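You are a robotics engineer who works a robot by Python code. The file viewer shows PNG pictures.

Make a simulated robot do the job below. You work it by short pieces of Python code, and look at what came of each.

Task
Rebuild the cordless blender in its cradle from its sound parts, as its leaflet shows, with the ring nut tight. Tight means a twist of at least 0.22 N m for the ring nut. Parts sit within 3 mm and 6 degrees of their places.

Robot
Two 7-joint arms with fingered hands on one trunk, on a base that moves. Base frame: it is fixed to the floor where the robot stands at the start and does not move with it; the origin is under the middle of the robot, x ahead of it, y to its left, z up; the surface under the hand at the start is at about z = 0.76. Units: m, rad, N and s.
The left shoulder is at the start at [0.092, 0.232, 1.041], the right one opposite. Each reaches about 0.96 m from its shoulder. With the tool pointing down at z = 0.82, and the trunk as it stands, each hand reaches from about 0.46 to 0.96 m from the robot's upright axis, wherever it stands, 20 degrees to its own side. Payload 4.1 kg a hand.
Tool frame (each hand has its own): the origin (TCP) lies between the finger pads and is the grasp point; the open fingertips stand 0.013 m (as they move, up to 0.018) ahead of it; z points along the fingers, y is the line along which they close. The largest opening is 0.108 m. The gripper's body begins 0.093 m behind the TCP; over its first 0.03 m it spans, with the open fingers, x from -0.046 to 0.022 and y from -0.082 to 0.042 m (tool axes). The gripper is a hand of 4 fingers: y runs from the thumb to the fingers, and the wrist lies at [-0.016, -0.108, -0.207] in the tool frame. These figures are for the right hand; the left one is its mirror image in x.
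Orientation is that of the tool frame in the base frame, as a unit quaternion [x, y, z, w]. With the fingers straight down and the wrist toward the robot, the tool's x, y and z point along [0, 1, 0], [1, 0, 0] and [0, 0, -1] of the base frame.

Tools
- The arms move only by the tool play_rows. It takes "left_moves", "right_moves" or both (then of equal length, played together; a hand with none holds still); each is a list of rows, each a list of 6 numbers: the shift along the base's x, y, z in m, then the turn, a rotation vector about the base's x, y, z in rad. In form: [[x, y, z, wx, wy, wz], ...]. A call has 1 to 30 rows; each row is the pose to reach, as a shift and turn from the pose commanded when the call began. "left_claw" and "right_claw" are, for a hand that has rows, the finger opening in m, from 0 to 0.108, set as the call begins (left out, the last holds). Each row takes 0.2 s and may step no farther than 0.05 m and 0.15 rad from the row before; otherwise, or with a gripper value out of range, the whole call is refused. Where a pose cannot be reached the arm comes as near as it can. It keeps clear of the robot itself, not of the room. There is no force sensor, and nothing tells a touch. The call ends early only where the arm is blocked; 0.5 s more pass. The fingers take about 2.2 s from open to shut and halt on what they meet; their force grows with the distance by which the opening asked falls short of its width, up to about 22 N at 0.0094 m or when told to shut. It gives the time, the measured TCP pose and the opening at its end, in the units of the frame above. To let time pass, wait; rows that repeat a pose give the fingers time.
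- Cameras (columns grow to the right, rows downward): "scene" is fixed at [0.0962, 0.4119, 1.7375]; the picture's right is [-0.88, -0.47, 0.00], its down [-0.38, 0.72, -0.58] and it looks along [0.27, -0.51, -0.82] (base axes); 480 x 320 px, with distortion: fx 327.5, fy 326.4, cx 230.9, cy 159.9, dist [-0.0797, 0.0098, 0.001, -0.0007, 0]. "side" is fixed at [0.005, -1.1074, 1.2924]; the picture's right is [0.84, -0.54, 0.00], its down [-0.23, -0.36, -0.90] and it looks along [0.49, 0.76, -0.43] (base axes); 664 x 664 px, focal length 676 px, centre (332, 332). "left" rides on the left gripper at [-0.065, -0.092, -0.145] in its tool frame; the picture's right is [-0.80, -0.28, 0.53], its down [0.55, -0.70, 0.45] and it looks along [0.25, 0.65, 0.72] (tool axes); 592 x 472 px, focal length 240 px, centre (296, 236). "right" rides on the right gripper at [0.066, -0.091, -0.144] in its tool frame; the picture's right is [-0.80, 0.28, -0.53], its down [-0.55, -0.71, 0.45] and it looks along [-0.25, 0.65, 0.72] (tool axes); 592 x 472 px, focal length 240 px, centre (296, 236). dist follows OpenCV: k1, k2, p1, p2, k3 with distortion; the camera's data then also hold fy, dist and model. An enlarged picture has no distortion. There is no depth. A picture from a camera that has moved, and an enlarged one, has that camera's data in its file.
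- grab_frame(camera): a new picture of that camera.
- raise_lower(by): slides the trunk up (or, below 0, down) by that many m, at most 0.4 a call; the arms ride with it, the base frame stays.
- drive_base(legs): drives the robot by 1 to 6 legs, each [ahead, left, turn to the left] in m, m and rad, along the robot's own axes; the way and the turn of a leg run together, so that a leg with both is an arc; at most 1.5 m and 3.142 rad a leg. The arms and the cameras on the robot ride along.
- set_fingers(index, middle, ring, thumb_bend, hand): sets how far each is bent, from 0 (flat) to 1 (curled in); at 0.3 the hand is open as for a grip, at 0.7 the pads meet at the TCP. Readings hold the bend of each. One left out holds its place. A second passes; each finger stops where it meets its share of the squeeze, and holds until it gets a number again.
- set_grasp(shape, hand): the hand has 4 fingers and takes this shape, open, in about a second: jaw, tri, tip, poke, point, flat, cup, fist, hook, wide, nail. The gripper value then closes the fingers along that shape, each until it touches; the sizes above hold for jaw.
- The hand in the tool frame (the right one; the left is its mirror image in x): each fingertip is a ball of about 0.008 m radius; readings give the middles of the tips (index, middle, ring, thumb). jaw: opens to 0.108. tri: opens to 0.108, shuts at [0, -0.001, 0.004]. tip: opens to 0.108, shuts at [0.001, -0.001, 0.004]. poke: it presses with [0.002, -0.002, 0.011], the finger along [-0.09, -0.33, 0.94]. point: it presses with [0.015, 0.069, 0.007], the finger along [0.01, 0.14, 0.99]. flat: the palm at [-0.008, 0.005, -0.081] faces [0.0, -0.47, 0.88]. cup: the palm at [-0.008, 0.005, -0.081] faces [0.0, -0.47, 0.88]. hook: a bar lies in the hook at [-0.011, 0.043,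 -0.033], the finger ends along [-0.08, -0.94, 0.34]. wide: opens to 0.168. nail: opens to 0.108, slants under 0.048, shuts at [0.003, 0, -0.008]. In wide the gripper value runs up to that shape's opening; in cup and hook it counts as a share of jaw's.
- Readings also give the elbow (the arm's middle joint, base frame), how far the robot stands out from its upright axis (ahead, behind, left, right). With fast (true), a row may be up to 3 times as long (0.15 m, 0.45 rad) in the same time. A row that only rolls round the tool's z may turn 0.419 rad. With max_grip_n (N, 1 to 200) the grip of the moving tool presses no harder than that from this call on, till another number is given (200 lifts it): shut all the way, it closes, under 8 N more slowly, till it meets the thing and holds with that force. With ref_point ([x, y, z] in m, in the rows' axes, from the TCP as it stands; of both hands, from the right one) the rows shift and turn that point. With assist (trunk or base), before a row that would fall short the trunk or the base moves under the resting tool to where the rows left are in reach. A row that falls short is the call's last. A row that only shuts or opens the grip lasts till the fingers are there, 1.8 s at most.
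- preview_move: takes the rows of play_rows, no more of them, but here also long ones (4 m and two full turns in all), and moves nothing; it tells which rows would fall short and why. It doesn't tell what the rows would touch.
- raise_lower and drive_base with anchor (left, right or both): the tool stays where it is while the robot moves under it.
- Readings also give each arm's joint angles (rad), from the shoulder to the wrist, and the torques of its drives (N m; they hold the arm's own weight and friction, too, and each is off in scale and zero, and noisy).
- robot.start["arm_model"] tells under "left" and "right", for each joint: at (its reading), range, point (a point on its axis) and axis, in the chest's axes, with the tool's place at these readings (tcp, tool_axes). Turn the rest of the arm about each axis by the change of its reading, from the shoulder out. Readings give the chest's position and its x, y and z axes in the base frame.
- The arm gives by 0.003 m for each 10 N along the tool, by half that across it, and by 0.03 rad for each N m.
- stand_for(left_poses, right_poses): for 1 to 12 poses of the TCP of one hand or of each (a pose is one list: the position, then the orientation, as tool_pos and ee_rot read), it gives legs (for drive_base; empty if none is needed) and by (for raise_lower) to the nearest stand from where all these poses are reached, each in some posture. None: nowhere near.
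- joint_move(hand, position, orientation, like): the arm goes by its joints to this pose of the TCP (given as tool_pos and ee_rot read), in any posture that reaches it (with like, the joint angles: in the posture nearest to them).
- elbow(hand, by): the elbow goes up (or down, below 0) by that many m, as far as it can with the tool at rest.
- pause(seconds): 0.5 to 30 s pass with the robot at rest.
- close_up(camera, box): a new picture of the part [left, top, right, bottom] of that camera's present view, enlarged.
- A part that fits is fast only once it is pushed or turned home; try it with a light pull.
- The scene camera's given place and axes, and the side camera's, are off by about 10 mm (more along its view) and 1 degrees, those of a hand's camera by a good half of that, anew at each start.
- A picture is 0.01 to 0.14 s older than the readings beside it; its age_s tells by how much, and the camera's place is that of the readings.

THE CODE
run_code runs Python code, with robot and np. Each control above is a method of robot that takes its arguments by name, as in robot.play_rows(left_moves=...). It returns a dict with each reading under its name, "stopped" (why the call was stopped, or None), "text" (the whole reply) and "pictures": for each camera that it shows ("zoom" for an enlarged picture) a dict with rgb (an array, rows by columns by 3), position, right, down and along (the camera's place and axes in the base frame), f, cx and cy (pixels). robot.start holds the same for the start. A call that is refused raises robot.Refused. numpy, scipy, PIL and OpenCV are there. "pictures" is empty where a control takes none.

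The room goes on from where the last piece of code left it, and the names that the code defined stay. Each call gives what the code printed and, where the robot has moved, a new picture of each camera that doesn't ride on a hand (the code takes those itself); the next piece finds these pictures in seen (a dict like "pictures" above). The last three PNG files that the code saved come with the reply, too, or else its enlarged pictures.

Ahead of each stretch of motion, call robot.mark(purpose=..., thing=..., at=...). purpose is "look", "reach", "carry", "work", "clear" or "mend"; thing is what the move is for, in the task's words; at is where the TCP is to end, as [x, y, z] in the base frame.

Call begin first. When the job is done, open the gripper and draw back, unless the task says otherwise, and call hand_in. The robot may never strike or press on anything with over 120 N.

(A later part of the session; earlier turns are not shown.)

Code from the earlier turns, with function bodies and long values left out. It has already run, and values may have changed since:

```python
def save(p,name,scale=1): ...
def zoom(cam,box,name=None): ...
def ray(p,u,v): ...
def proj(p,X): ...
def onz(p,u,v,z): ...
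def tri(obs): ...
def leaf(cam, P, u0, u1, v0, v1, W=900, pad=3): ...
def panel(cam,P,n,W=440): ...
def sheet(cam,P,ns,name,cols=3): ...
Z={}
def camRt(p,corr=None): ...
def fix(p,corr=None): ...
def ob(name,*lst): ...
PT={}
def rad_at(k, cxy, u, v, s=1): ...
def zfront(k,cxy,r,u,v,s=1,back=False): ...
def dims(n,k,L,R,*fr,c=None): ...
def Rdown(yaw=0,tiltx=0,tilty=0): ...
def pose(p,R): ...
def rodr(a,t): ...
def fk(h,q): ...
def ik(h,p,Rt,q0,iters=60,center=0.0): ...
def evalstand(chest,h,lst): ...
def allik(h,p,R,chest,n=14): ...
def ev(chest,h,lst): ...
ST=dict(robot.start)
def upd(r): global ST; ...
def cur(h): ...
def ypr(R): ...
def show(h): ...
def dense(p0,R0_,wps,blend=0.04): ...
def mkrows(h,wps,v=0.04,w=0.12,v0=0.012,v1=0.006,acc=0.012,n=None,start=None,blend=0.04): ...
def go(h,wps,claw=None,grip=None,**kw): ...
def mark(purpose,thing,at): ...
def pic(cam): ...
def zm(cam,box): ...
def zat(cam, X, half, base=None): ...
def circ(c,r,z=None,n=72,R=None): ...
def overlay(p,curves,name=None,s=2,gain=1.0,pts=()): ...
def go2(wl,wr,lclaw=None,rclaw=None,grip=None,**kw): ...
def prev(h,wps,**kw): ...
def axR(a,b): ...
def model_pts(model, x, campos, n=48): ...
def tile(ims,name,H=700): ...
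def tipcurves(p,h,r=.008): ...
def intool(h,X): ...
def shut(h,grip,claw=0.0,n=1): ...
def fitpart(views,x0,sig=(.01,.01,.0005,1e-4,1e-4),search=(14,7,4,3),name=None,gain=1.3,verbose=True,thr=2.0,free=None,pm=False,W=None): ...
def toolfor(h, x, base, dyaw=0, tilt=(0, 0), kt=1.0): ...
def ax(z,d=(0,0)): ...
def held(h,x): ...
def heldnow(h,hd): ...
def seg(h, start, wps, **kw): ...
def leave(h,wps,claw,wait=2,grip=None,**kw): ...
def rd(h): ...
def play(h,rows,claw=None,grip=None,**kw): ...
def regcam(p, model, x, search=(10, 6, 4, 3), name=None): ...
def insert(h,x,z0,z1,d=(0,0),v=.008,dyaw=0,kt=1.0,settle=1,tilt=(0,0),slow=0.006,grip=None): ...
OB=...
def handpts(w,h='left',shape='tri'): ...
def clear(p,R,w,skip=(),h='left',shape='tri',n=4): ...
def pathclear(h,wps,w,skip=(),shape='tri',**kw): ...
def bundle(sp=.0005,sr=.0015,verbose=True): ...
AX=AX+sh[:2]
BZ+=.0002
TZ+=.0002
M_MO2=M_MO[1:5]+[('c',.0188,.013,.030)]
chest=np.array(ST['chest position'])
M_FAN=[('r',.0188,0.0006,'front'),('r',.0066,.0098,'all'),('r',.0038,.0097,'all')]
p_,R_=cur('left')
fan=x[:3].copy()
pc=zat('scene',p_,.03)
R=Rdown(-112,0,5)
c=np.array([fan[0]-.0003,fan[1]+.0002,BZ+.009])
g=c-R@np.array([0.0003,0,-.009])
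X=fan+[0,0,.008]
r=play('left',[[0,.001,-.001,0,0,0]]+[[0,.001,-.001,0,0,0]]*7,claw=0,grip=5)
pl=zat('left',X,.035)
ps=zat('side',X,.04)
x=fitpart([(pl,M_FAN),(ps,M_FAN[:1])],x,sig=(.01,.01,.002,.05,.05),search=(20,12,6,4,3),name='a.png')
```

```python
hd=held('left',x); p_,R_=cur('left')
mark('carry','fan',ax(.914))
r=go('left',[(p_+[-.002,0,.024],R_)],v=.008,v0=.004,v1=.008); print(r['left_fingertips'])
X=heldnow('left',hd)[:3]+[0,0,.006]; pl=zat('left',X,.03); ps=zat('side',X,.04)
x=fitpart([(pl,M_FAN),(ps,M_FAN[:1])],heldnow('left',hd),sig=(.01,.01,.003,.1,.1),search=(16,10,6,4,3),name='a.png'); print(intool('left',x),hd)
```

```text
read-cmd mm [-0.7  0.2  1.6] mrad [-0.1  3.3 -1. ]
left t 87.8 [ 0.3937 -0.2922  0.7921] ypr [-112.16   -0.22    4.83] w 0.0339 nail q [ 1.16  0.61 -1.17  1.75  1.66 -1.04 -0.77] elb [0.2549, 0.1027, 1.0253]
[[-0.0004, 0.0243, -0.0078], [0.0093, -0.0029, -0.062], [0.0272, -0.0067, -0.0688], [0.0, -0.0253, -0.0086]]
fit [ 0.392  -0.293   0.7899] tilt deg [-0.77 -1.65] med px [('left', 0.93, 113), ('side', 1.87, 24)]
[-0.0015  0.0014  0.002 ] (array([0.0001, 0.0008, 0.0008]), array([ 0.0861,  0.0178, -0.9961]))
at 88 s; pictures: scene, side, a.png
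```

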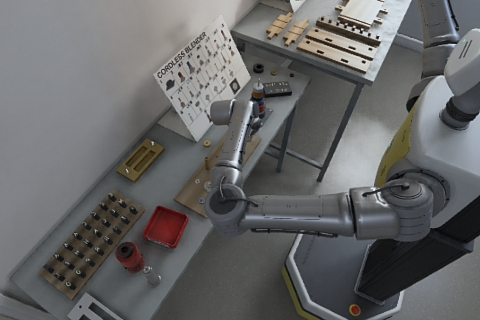

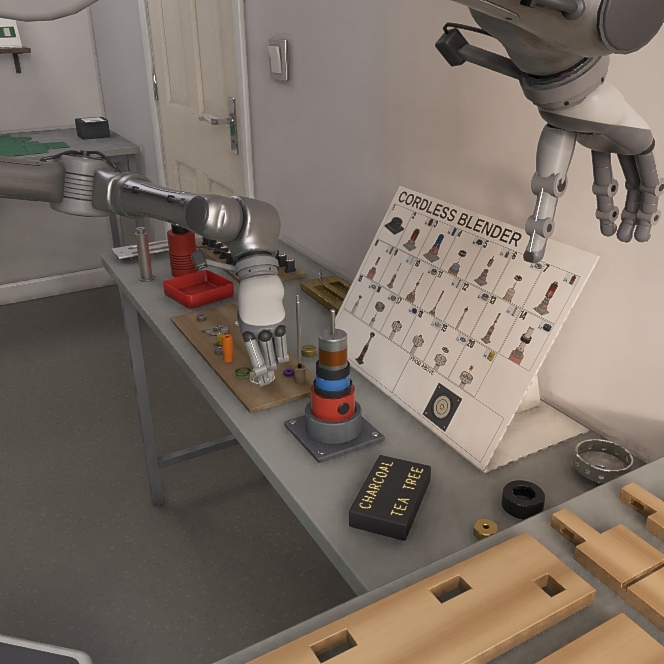

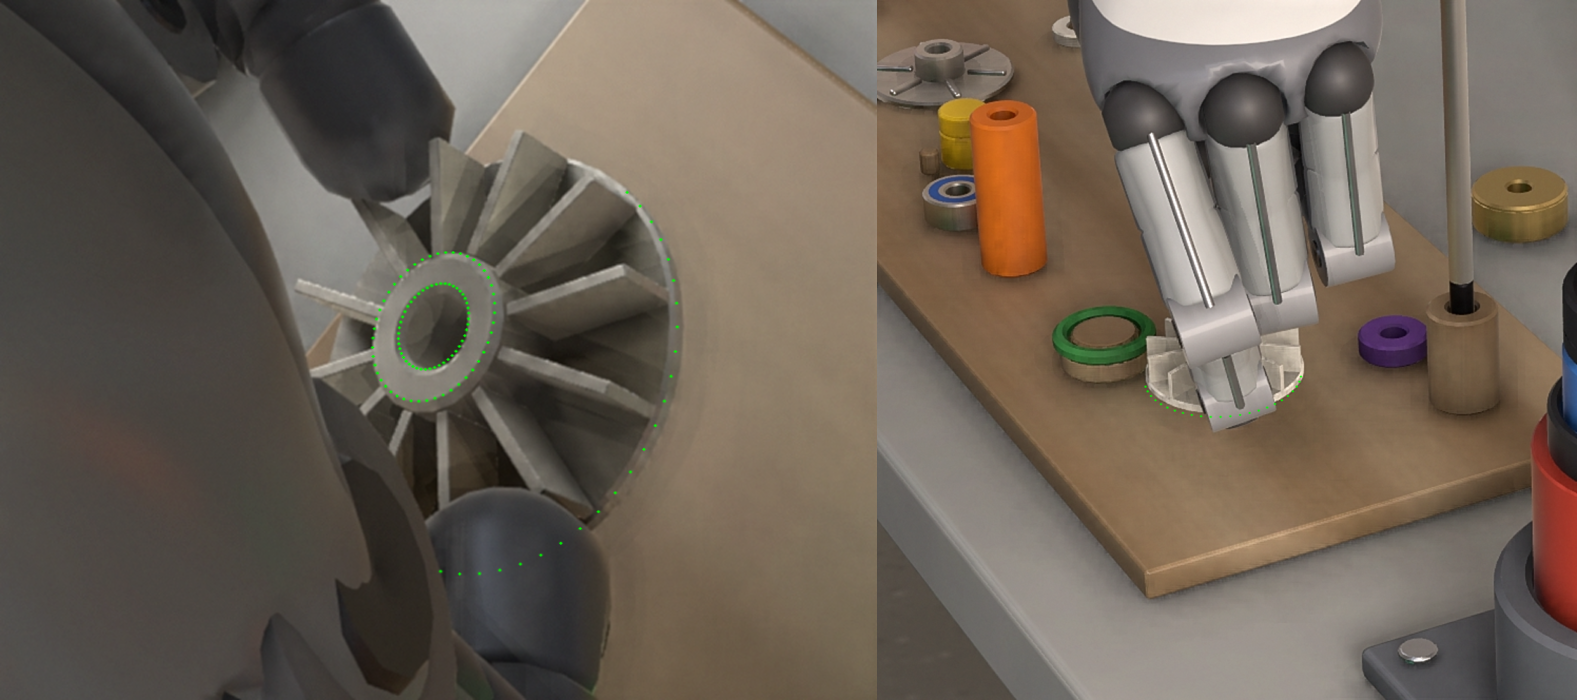

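```python
def carry(h,wps,slow=.008,v=.04,v0=.008,**kw):
    # last stretch straight down at the slow pace used for insertions
    end=wps[-1]; pre=(end[0]+[0,0,slow],end[1])
    rows=mkrows(h,list(wps[:-1])+[pre],v=v,v0=v0,v1=.004,**kw)+seg(h,pre,[end],v=.002,v0=.002,v1=.002,acc=.002)
    if len(rows)>30: raise Exception('rows %d'%len(rows))
    r=play(h,rows); show(h); return r
OB.pop('fan'); R=Rdown(-50,0,5); p_,R_=cur('left')
tgt=ax(.9525)-R@hd[0]
wps=[(p_+[-.004,0,.19],R_,.05),(tgt+[0,0,.04],R,.03),(tgt,R)]
r=carry('left',wps,v=.035,w=.11)
X=ax(.935); pl=zat('left',X,.05); ps=zat('side',X,.04)
M_MS=[('c',.003,.056,.080),('r',.0187,.0506,'back'),('r',.0188,.0348,'front'),('c',.0188,.02,.048)]
xmo=fitpart([(pl,M_MS),(ps,M_MS)],np.r_[AX,.862],sig=(.002,.002,.002,.005,.005),search=(12,8,5,3),name='b.png')
x=fitpart([(pl,M_FAN),(ps,M_FAN)],heldnow('left',hd),sig=(.01,.01,.002,.05,.05),search=(14,8,4,3),name='a.png'); print(intool('left',x))
```

```text
read-cmd mm [-0.3  1.   0.9] mrad [0.2 4.7 2.2]
left t 92.9 [ 0.4277 -0.4377  0.9526] ypr [-49.82   0.26   4.98] w 0.0325 nail q [ 1.56  0.4  -1.3   1.76  1.04 -1.16  0.88] elb [0.293, -0.0137, 1.1368]
fit [ 0.4286 -0.4383  0.8624] tilt deg [0.11 0.08] med px [('left', 1.16, 123), ('side', 0.48, 125)]
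fit [ 0.4281 -0.4375  0.9506] tilt deg [ 0.73 -2.34] med px [('left', 1.76, 109), ('side', 2.11, 119)]
[0.0003 0.0002 0.002 ]
at 93 s; pictures: scene, side, b.png, a.png
```

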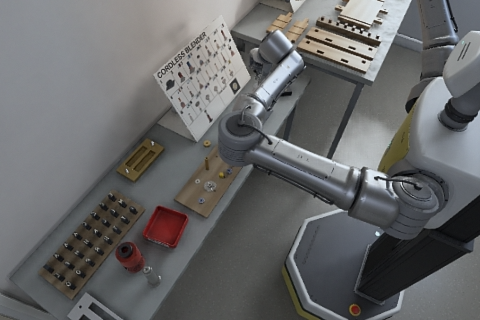

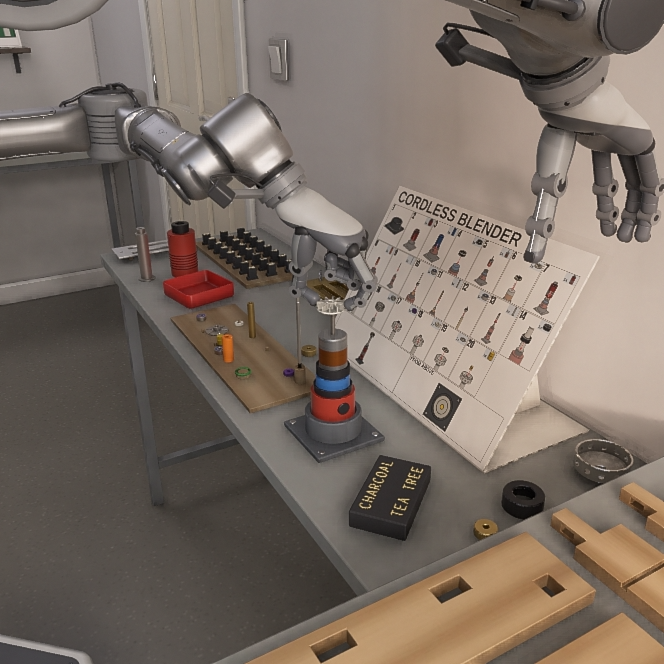

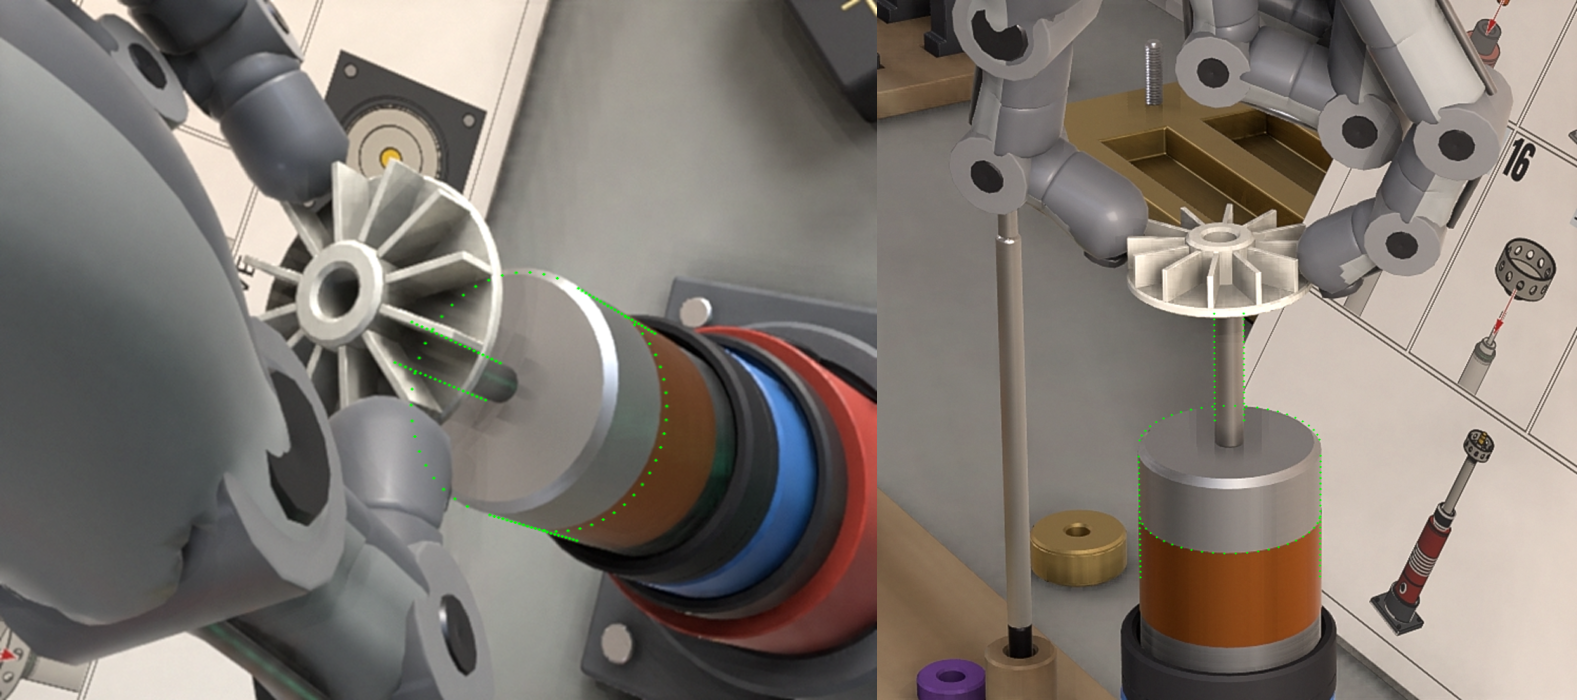

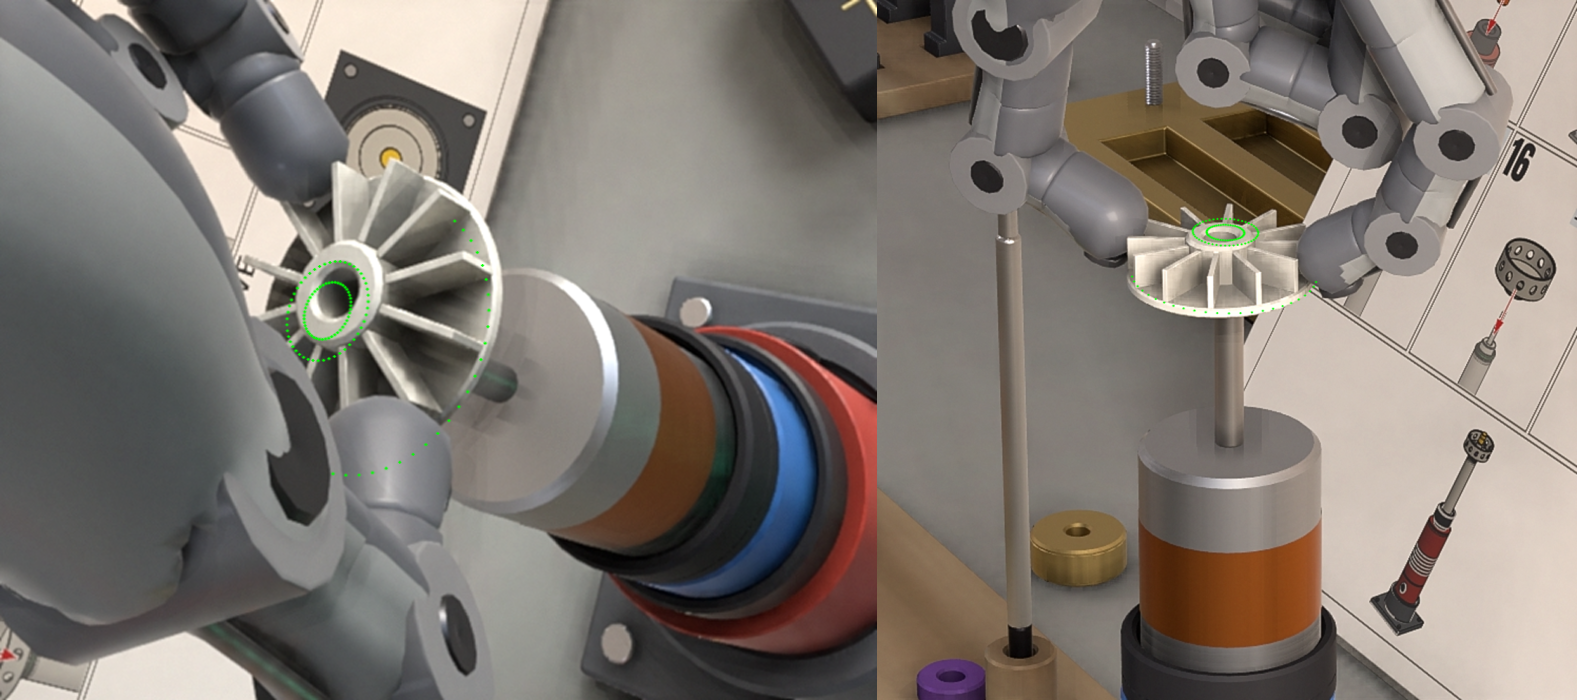

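```python
def tt(pl,ps,a,b):
    X,e=tri([(fix(pl),a[0]*472/700,a[1]*472/700),(fix(ps),(b[0]-877)*664/700,b[1]*664/700)]); print('tri',X,e); return X
regcam(pl,[('r',.0187,.0506,(90,200)),('r',.0188,.0348,'front'),('c',.0188,.02,.048),('r',.0188,.013,'front')],xmo,search=(6,4,3))
h_=tt(pl,ps,(339,288),(1220,237))
M_FAN=[('r',.0188,0.0003,'front'),('r',.0062,.0098,'all'),('r',.0038,.0097,'all')]
x=fitpart([(pl,M_FAN),(ps,M_FAN)],h_-[0,0,.0097],sig=(.003,.003,.002,.05,.05),search=(6,4,3),name='a.png',free=(.0002,.0003),pm=True); print(intool('left',x),xmo)
```

```text
cam shift mm [-0.26  0.12 -1.71]
tri [ 0.4253 -0.4405  0.9609] [array([-0.3, -0.1]), array([-0.2,  0.2])]
fit [ 0.4254 -0.4403  0.9511] tilt deg [-0.14  0.4 ] med px [('left', 0.45, 113), ('side', 0.76, 120)]
[('r', 0.0187, 0.0003, 'front'), ('r', 0.0064, 0.01, 'all'), ('r', 0.0035, 0.0095, 'all')]
[-0.0036  0.0005  0.0012] [ 0.4286 -0.4383  0.8624  0.0019  0.0013]
at 93 s; pictures: a.png
```

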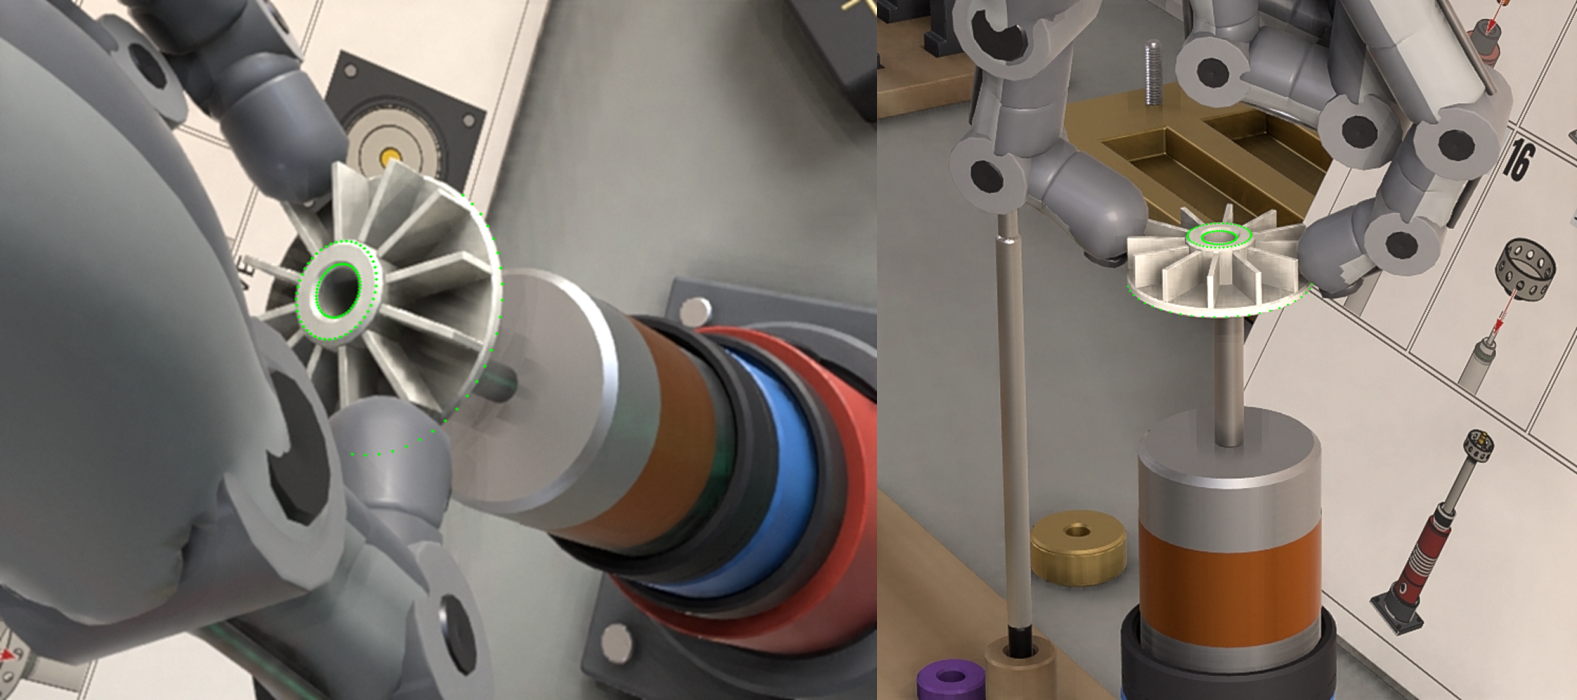

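```python
print(ST['left_fingertips'])
sp=xmo[:2]+xmo[3:5]*.084; hd=held('left',x)
r=insert('left',x,.9511,.9485,d=sp-AX,kt=0,settle=0)
X=ax(.935); pl=zat('left',X,.05); ps=zat('side',X,.04)
regcam(pl,[('r',.0187,.0506,(90,200)),('r',.0188,.0348,'front'),('c',.0188,.02,.048),('r',.0188,.013,'front')],xmo,search=(10,6,4,3))
x=fitpart([(pl,M_FAN),(ps,M_FAN)],heldnow('left',hd),sig=(.003,.003,.002,.05,.05),search=(10,6,4,3),name='a.png'); print(intool('left',x),sp)
```

```text
[[-0.0018, 0.0229, -0.0075], [0.0093, -0.0029, -0.062], [0.0267, -0.0048, -0.0703], [0.0012, -0.0242, -0.009]]
  read-cmd mm [-1.1 -0.4  1.1] mrad [2.  5.3 2.3]
left t 93.8 [ 0.4303 -0.4371  0.9501] ypr [-49.81   0.36   5.02] w 0.0325 nail q [ 1.56  0.4  -1.3   1.75  1.04 -1.16  0.87] elb [0.2935, -0.0184, 1.1363]
  rows 3 torq [31.73, 10.19, 7.1, 1.28, -2.06, 0.99, -0.36]
  cam shift mm [-0.56 -0.72 -1.16]
fit [ 0.4293 -0.4387  0.9492] tilt deg [-1.28 -0.34] med px [('left', 0.56, 113), ('side', 0.32, 120)]
[-0.0019  0.0006  0.0007] [ 0.4288 -0.4382]
at 94 s; pictures: scene, side, a.png
```

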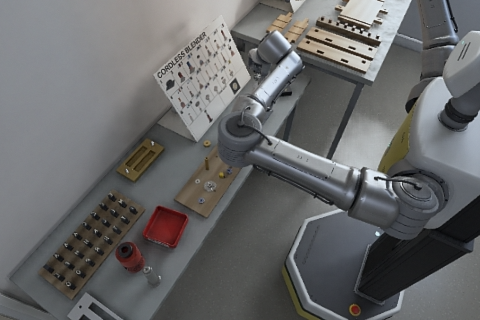

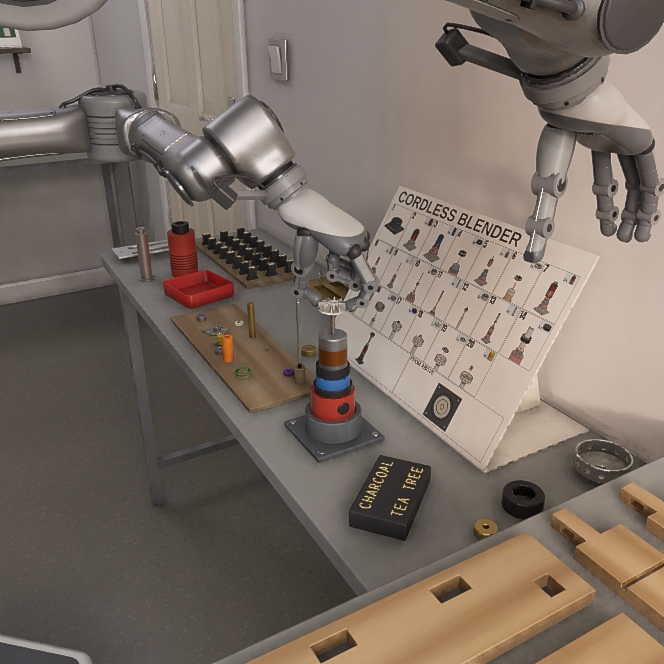

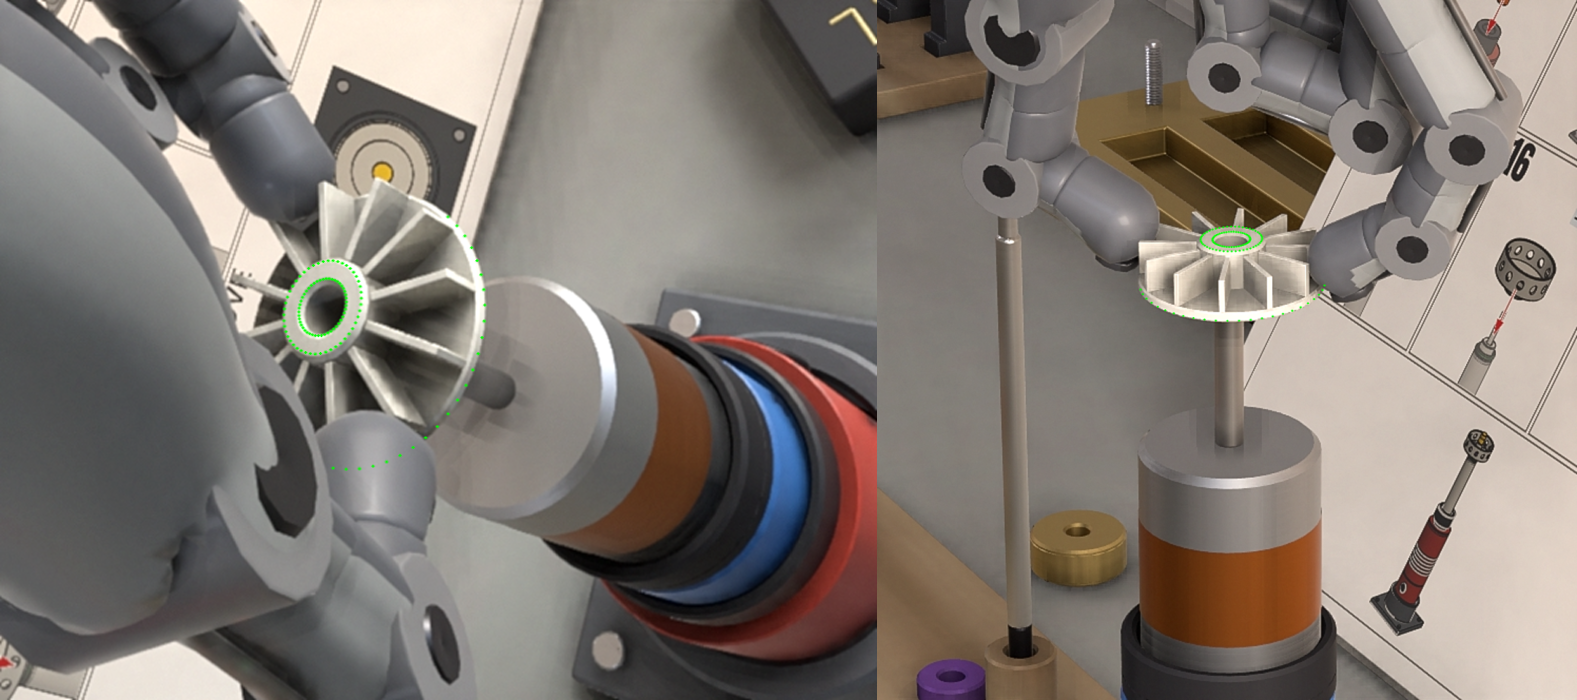

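```python
hd=held('left',x)
r=insert('left',x,.9485,.9400,d=sp-AX+[.0001,-.0001],kt=0,settle=0)
pl=zat('left',X,.05); ps=zat('side',X,.04)
regcam(pl,[('r',.0188,.0348,'front'),('c',.0188,.02,.048),('r',.0188,.013,'front')],xmo,search=(10,6,4,3))
x=fitpart([(pl,M_FAN),(ps,M_FAN)],np.r_[sp,.9405],sig=(.003,.003,.002,.05,.05),search=(10,6,4,3),name='a.png'); print(intool('left',x),sp)
```

```text
read-cmd mm [-0.8 -0.8 -0.3] mrad [2.  5.3 2.3]
left t 95.5 [ 0.4302 -0.4371  0.9395] ypr [-49.81   0.36   5.02] w 0.0325 nail q [ 1.54  0.4  -1.31  1.75  1.02 -1.15  0.88] elb [0.2922, -0.0151, 1.1292]
  rows 6 torq [31.43, 11.71, 7.18, 0.52, -1.87, 1.01, -0.3]
  cam shift mm [-0.86 -0.13 -1.54]
fit [ 0.4292 -0.4383  0.939 ] tilt deg [-1.12 -0.29] med px [('left', 0.58, 113), ('side', 0.32, 120)]
[-0.0016  0.0003  0.0004] [ 0.4288 -0.4382]
at 95 s; pictures: scene, side, a.png
```

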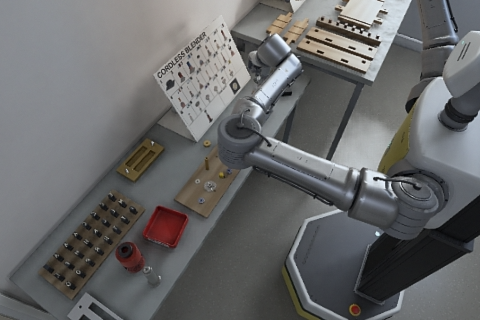

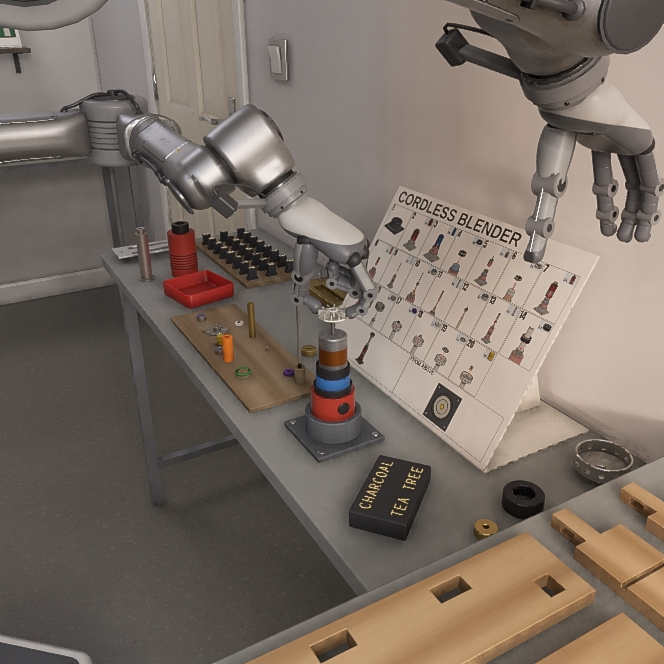

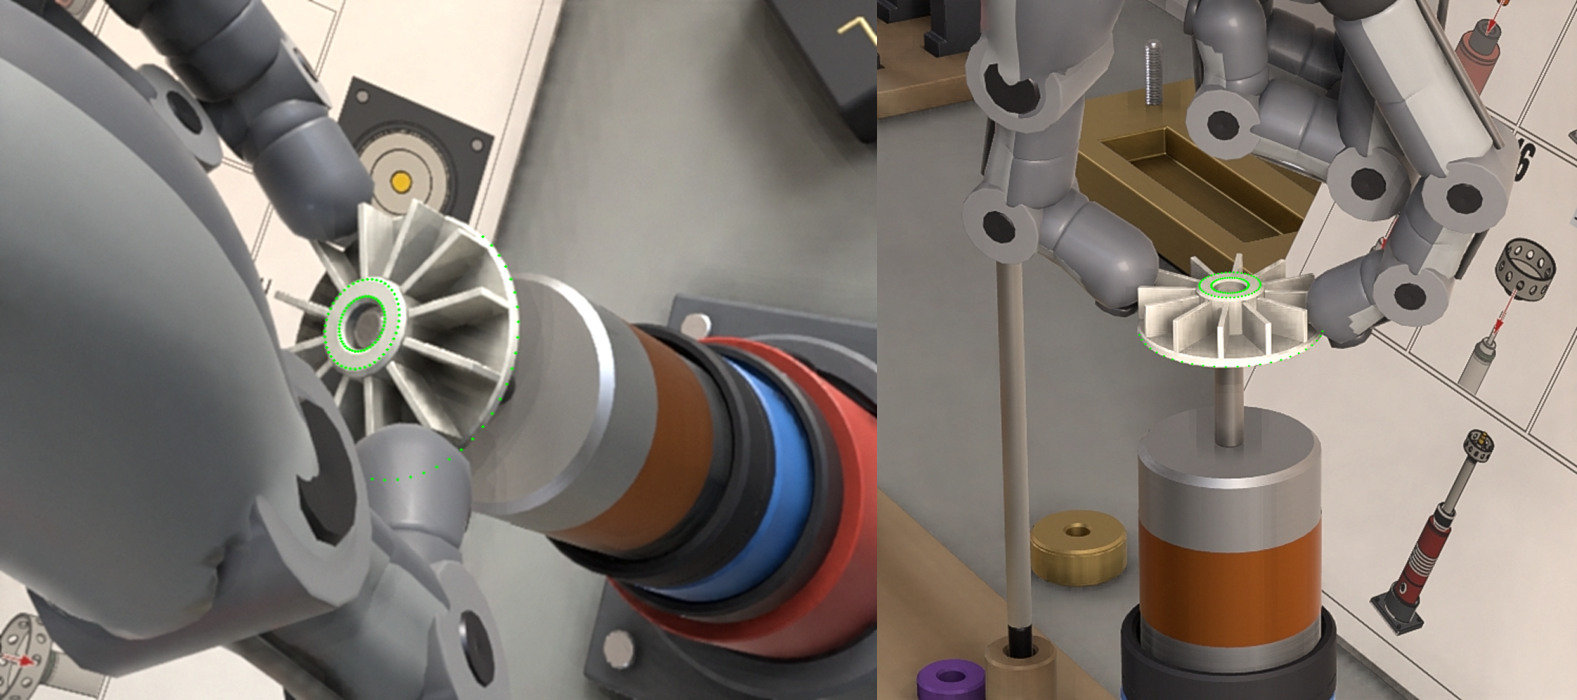

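```python
p_,R_=cur('left')
r=go('left',[(p_+[-.0002,0,-.023],R_)],v=.005,v0=.003,v1=.002,acc=.002)
X=ax(.925); pl=zat('left',X,.05); ps=zat('side',X,.04)
regcam(pl,[('r',.0188,.0348,'front'),('c',.0188,.02,.048),('r',.0188,.013,'front')],xmo,search=(10,6,4,3))
x=fitpart([(pl,M_FAN[:2]),(ps,M_FAN[:2])],np.r_[sp,.916],sig=(.003,.003,.002,.05,.05),search=(10,6,4,3),name='a.png'); print(intool('left',x),sp)
```

```text
read-cmd mm [0.3 0.4 0.3] mrad [0.2 4.7 2.2]
left t 97.1 [ 0.4311 -0.4359  0.9171] ypr [-49.82   0.26   4.98] w 0.0325 nail q [ 1.51  0.39 -1.33  1.75  0.98 -1.13  0.89] elb [0.2924, -0.0157, 1.114]
  cam shift mm [-0.28 -0.05 -1.23]
fit [ 0.4293 -0.438   0.9159] tilt deg [-0.63 -0.04] med px [('left', 0.44, 62), ('side', 0.45, 70)]
[-0.0029  0.0005  0.001 ] [ 0.4288 -0.4382]
at 97 s; pictures: scene, side, a.png
```

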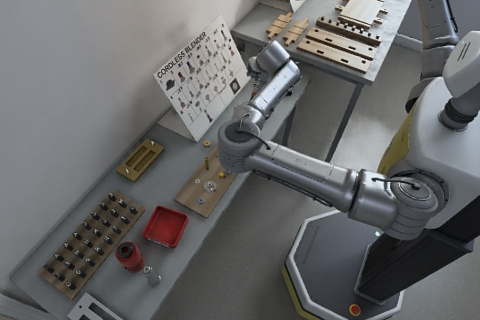

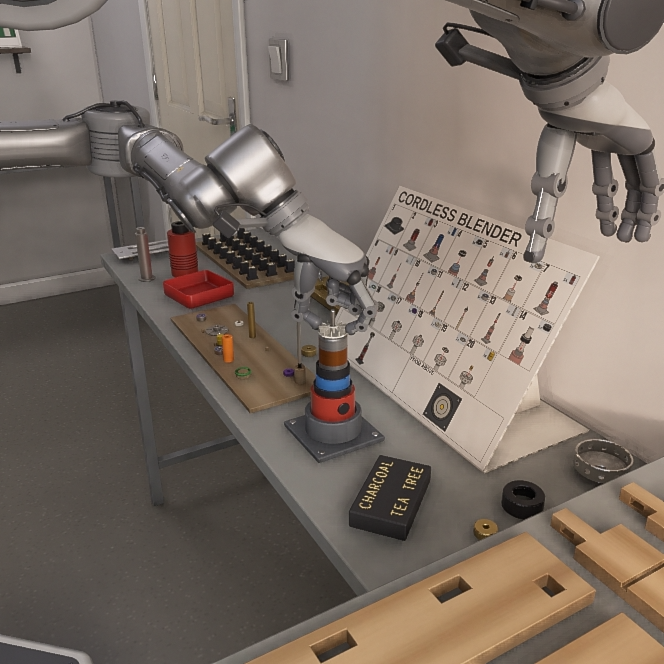

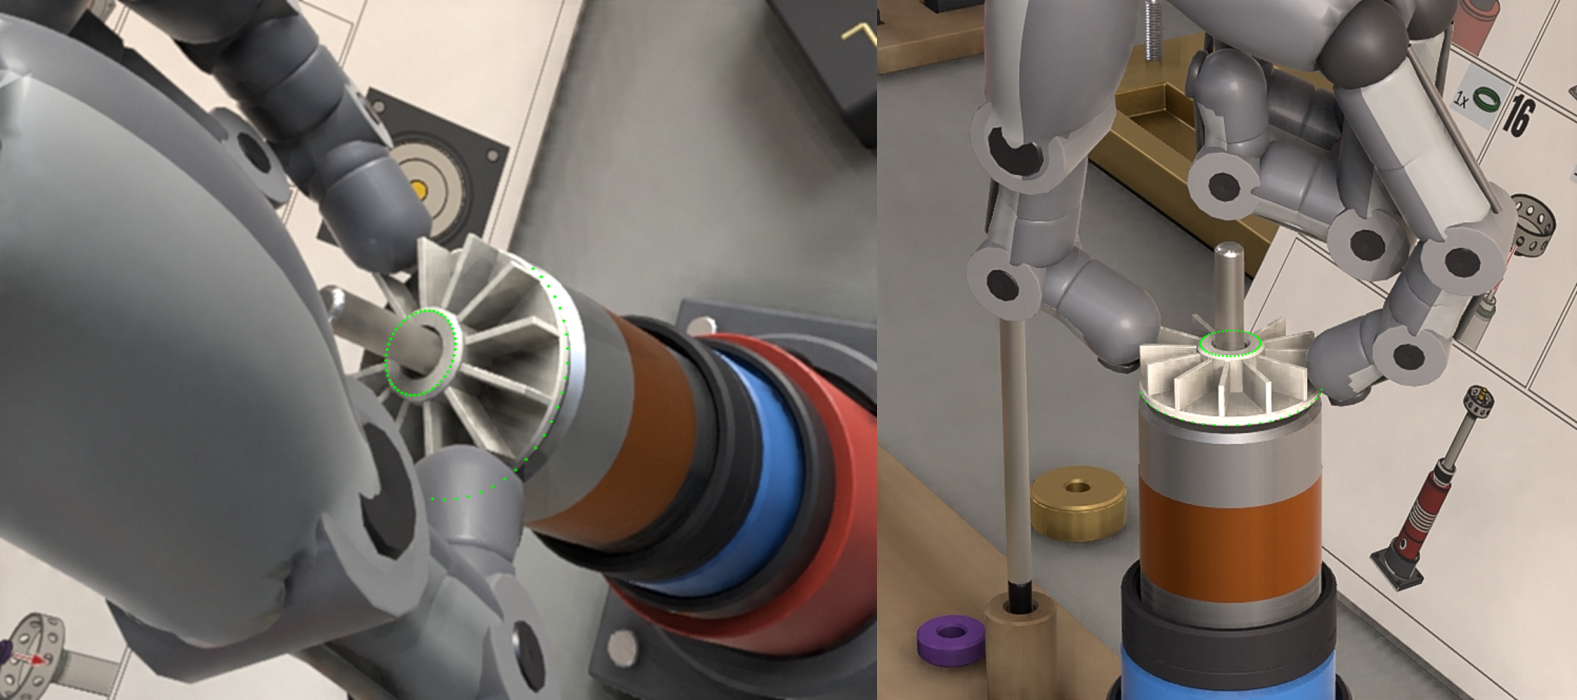

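```python
up=np.r_[PT['upper'][:2],TZ]
OB['upper']=(PT['upper'][:2],.03,.878); OB['tube']=(PT['tube'][:2],.0125,.877)
for yaw in (20,10,-30,-40,-50):
    R=Rdown(yaw); g=up+[0,0,.093]
    print(yaw,clear(g,R,.082,['upper'],n=1),ev(chest,'left',[(g,R),(g+[0,0,.15],R)]))
M_UP=[('c',.030,.003,.095),('r',.030,0,'front'),('r',.0187,.1160,'back'),('r',.019,.0985,'front'),('c',.019,.101,.114),('r',.009,.116,'all')]
xu=fitpart([(Z['s4'],M_UP),(Z['c6'],M_UP)],up,sig=(.005,.005,.0005,1e-4,1e-4),search=(10,6,4,3),free=(.0005,.001),pm=True,name='a.png')
```

```text
20 [(16, 'tube')] 0.76 0.74
10 [(7, 'tube')] 0.79 0.77
-30 [(13, 'tube')] 1.04 0.83
-40 [(23, 'tube')] 0.96 0.73
-50 [(33, 'tube')] 0.82 0.62
fit [0.4858 0.2791 0.7616] tilt deg [-0. -0.] med px [('side', 0.26, 184), ('scene', 0.27, 200)]
[('c', 0.0299, 0.003, 0.095), ('r', 0.03, -0.0001, 'front'), ('r', 0.0187, 0.1157, 'back'), ('r', 0.0189, 0.0981, 'front'), ('c', 0.0189, 0.101, 0.114), ('r', 0.0094, 0.1157, 'all')]
at 97 s; pictures: a.png
```

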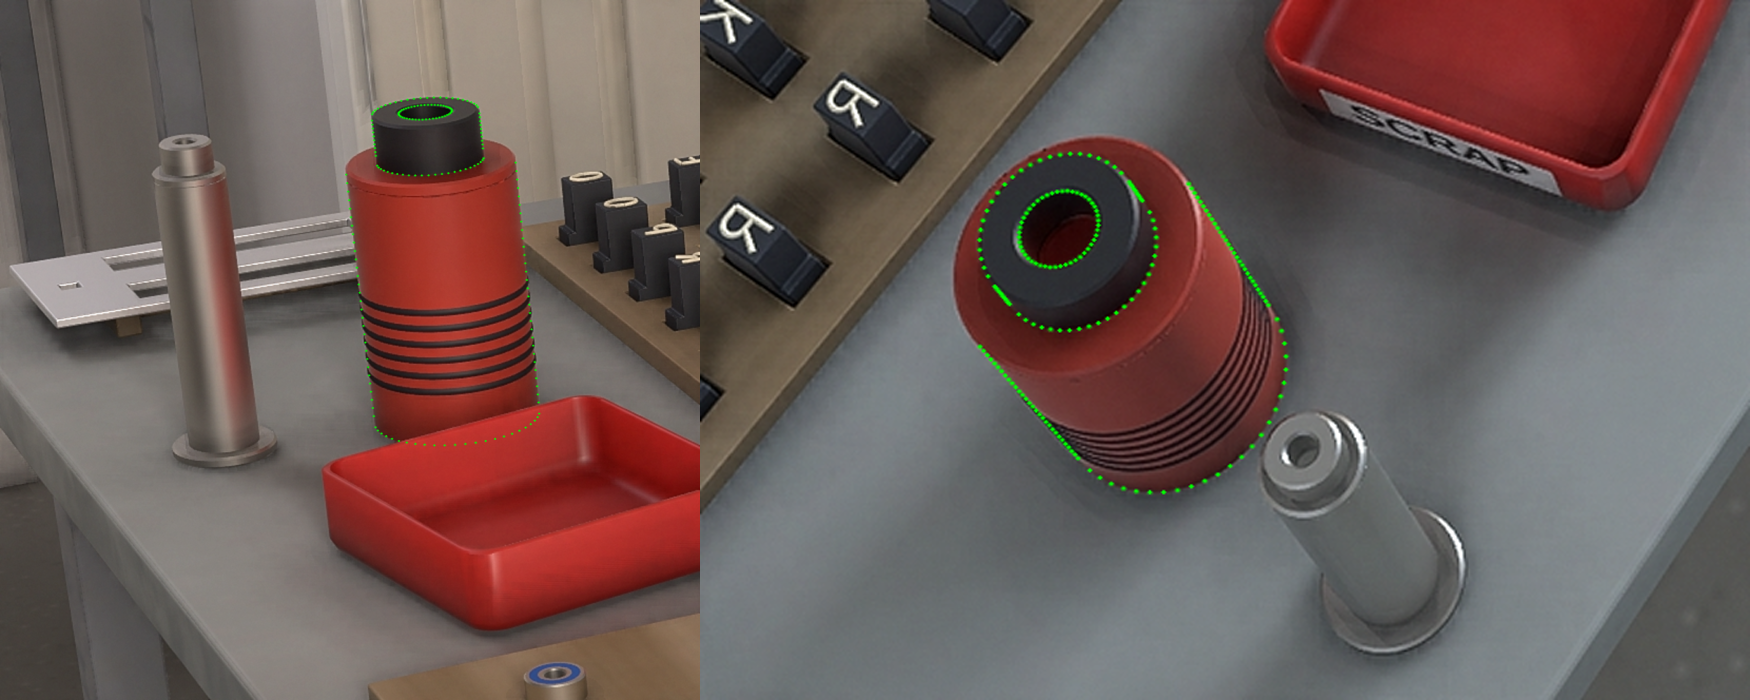

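```python
up=xu[:3].copy(); p_,R_=cur('left'); R=Rdown(-38)
g=up+[0,0,.094]-0.002*R[:,0]
wps=[(p_+[0,0,.075],R_,.035),(g+[0,-.05,.13],R,.08),(g+[0,0,.055],R)]
mark('reach','upper housing',g)
rows=[[0]*6]*3+mkrows('left',wps,v0=.006,v=.046); print(len(rows))
r=play('left',rows,claw=.047); show('left')
r=upd(robot.set_grasp(shape='tri',hand='left'))
M_UP=[('c',.030,.003,.095),('r',.030,0,'front'),('r',.0187,.1157,'back'),('r',.0189,.0981,'front'),('c',.0189,.101,.114),('r',.0094,.1157,'all')]
X=up+[0,0,.07]; pl=zat('left',X,.07); ps=zat('side',X,.08)
x=fitpart([(pl,M_UP),(ps,M_UP)],up,sig=(.01,.01,.0005,1e-4,1e-4),search=(14,8,4,3),name='a.png'); print(intool('left',x))
ph=zat('side',ax(.90),.06); xf=fitpart([(ph,M_FAN[:2])],np.r_[sp,.914],sig=(.0005,.0005,.002,.02,.02),search=(8,4,3),name='b.png')
xmo=fitpart([(ph,M_MO2[:2]+M_MO2[3:])],xmo,sig=(.001,.001,.0002,.01,.01),search=(8,4,3))
```

```text
25
  read-cmd mm [ 1.3 -0.4  1.2] mrad [-4.3  3.  -1.6]
left t 104.0 [0.4855 0.2767 0.9115] ypr [-38.2   -0.21  -0.1 ] w 0.0488 nail q [ 1.02  1.47 -0.99  1.42  2.   -0.98 -0.59] elb [0.0625, 0.3285, 1.1456]
fit [0.4855 0.278  0.7618] tilt deg [-0. -0.] med px [('left', 0.84, 200), ('side', 0.46, 184)]
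[ 0.0013 -0.0013  0.1497]
fit [ 0.4288 -0.4382  0.9139] tilt deg [-0.21 -0.2 ] med px [('side', 0.45, 70)]
fit [ 0.4286 -0.4383  0.8624] tilt deg [0.18 0.18] med px [('side', 0.27, 118)]
at 105 s; pictures: scene, side, a.png, b.png
```

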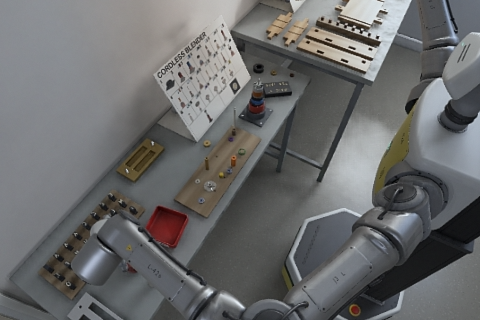

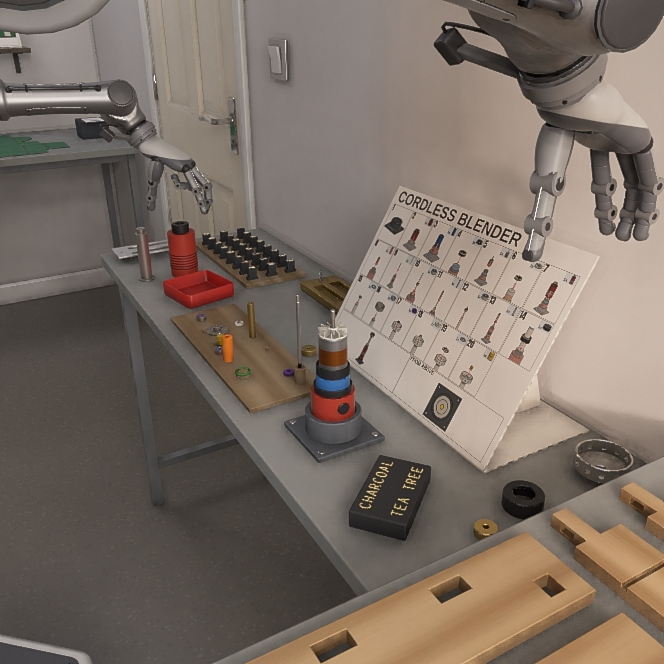

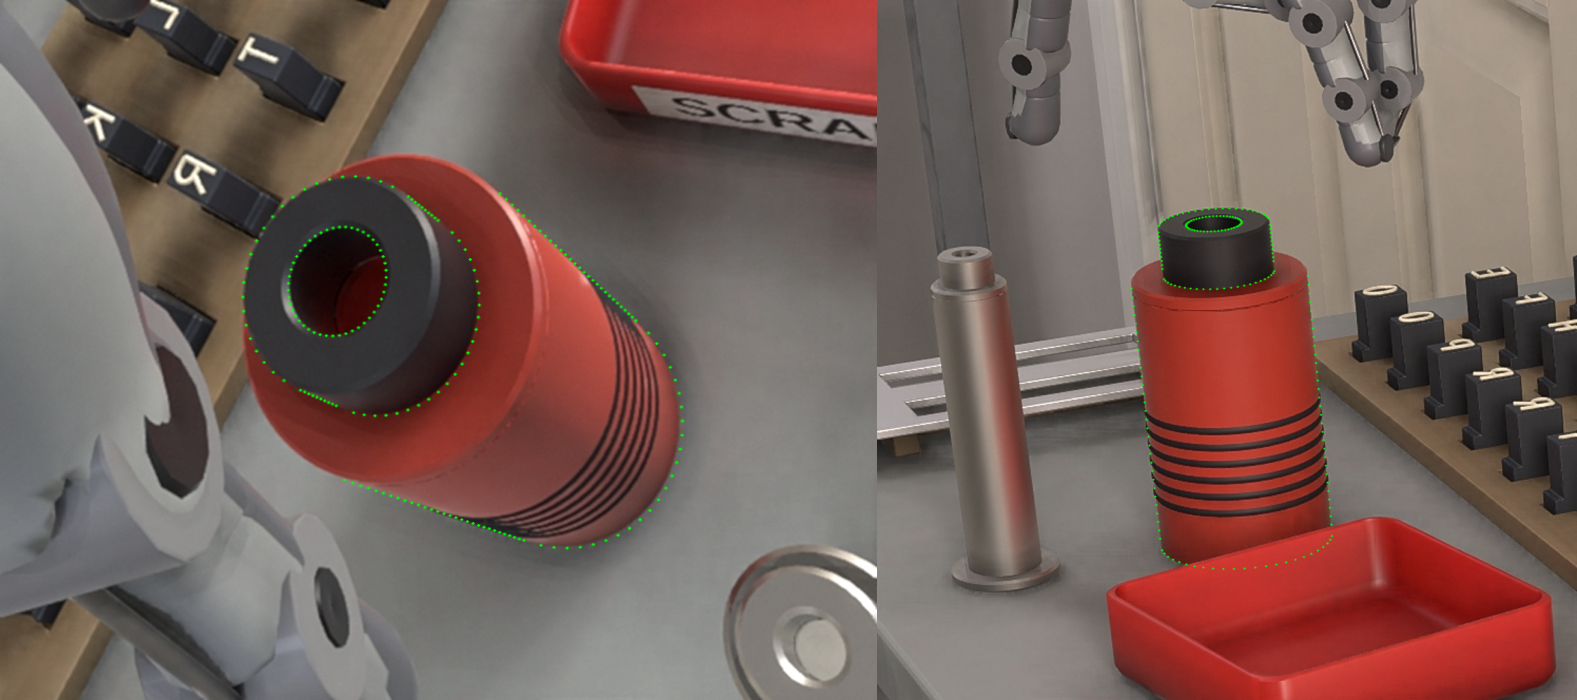

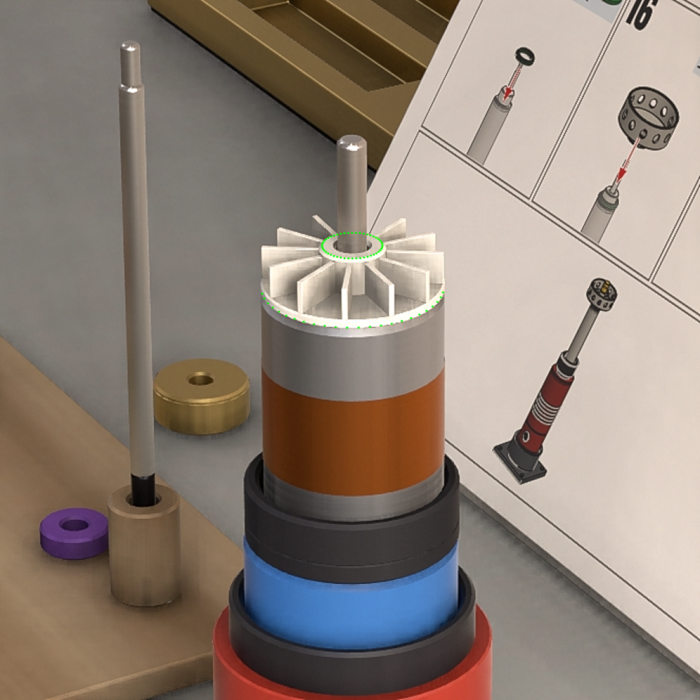

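```python
up=x[:3].copy(); g=np.r_[up[:2],TZ+.0935]-0.0025*R[:,0]+0.001*R[:,1]
r=go('left',[(g,R)],v=.02,v1=.003,claw=.080)
r=shut('left',18)
X=up+[0,0,.07]; pl=zat('left',X,.07); ps=zat('side',X,.08)
x=fitpart([(pl,M_UP),(ps,M_UP)],up,sig=(.01,.01,.001,.02,.02),search=(12,6,4,3),name='b.png'); print(intool('left',x))
OB.pop('upper')
if 0.045<ST['left_width']<0.062:
    hd=held('left',x); R=Rdown(-50); p_,R_=cur('left'); tgt=ax(.930)-R@hd[0]
    mark('carry','upper housing',tgt-[0,0,.097])
    r=go('left',[(p_+[0,0,.10],R_,.06),(tgt+[0,.30,.05],Rdown(-45),.12),(tgt+[0,0,.05],R,.025),(tgt,R)],v=.046,v0=.01,v1=.004)
    X=ax(.96); pl=zat('left',X,.085); ps=zat('side',X,.10)
    regcam(pl,[('r',.0188,.0348,'front'),('c',.0188,.02,.045),('r',.0188,.013,'front'),('r',.0227,-.0053,'front'),('r',.026,-.0297,'front')],xmo,search=(10,6,4,3))
    x=fitpart([(pl,M_UP),(ps,M_UP)],heldnow('left',hd),sig=(.01,.01,.002,.03,.03),search=(16,10,6,4,3),name='a.png'); print(intool('left',x))
```

```text
read-cmd mm [-0.9  0.2  1.9] mrad [-2.5  3.9  2. ]
left t 106.4 [0.4826 0.276  0.8561] ypr [-37.79   0.1    0.05] w 0.0818 tri q [ 0.98  1.44 -1.06  1.43  1.99 -0.87 -0.61] elb [0.0668, 0.3275, 1.1298]
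  read-cmd mm [ 0.6 -0.3  0.9] mrad [-2.5 -0.6  2. ]
left t 108.5 [0.4841 0.2755 0.8551] ypr [-37.79  -0.1    0.21] w 0.0502 tri q [ 0.98  1.44 -1.06  1.43  1.99 -0.87 -0.62] elb [0.0668, 0.3275, 1.1298]
[[-0.0099, 0.0308, 0.0046], [0.0102, 0.0322, 0.0039], [0.0274, -0.0083, -0.0653], [0.0031, -0.0356, 0.0034]] [0.53, 0.51, 0.99, 0.53]
fit [0.4843 0.2791 0.7623] tilt deg [-0.25 -0.38] med px [('left', 0.8, 164), ('side', 0.51, 183)]
[ 0.0026 -0.0023  0.0929]
  read-cmd mm [ 0.1 -0.1  3.3] mrad [-3.3  1.8 -2. ]
left t 114.4 [ 0.4268 -0.4423  1.0253] ypr [-50.23   0.04  -0.11] w 0.0501 tri q [ 1.7   0.46 -1.25  1.72  1.28 -1.12  0.84] elb [0.2865, -0.0122, 1.1944]
  cam shift mm [-0.61 -1.17 -0.1 ]
fit [ 0.4288 -0.4384  0.9306] tilt deg [-0.2  -0.68] med px [('left', 0.89, 168), ('side', 0.55, 196)]
[ 0.0042 -0.0016  0.0947]
at 114 s; pictures: scene, side, b.png, a.png
```

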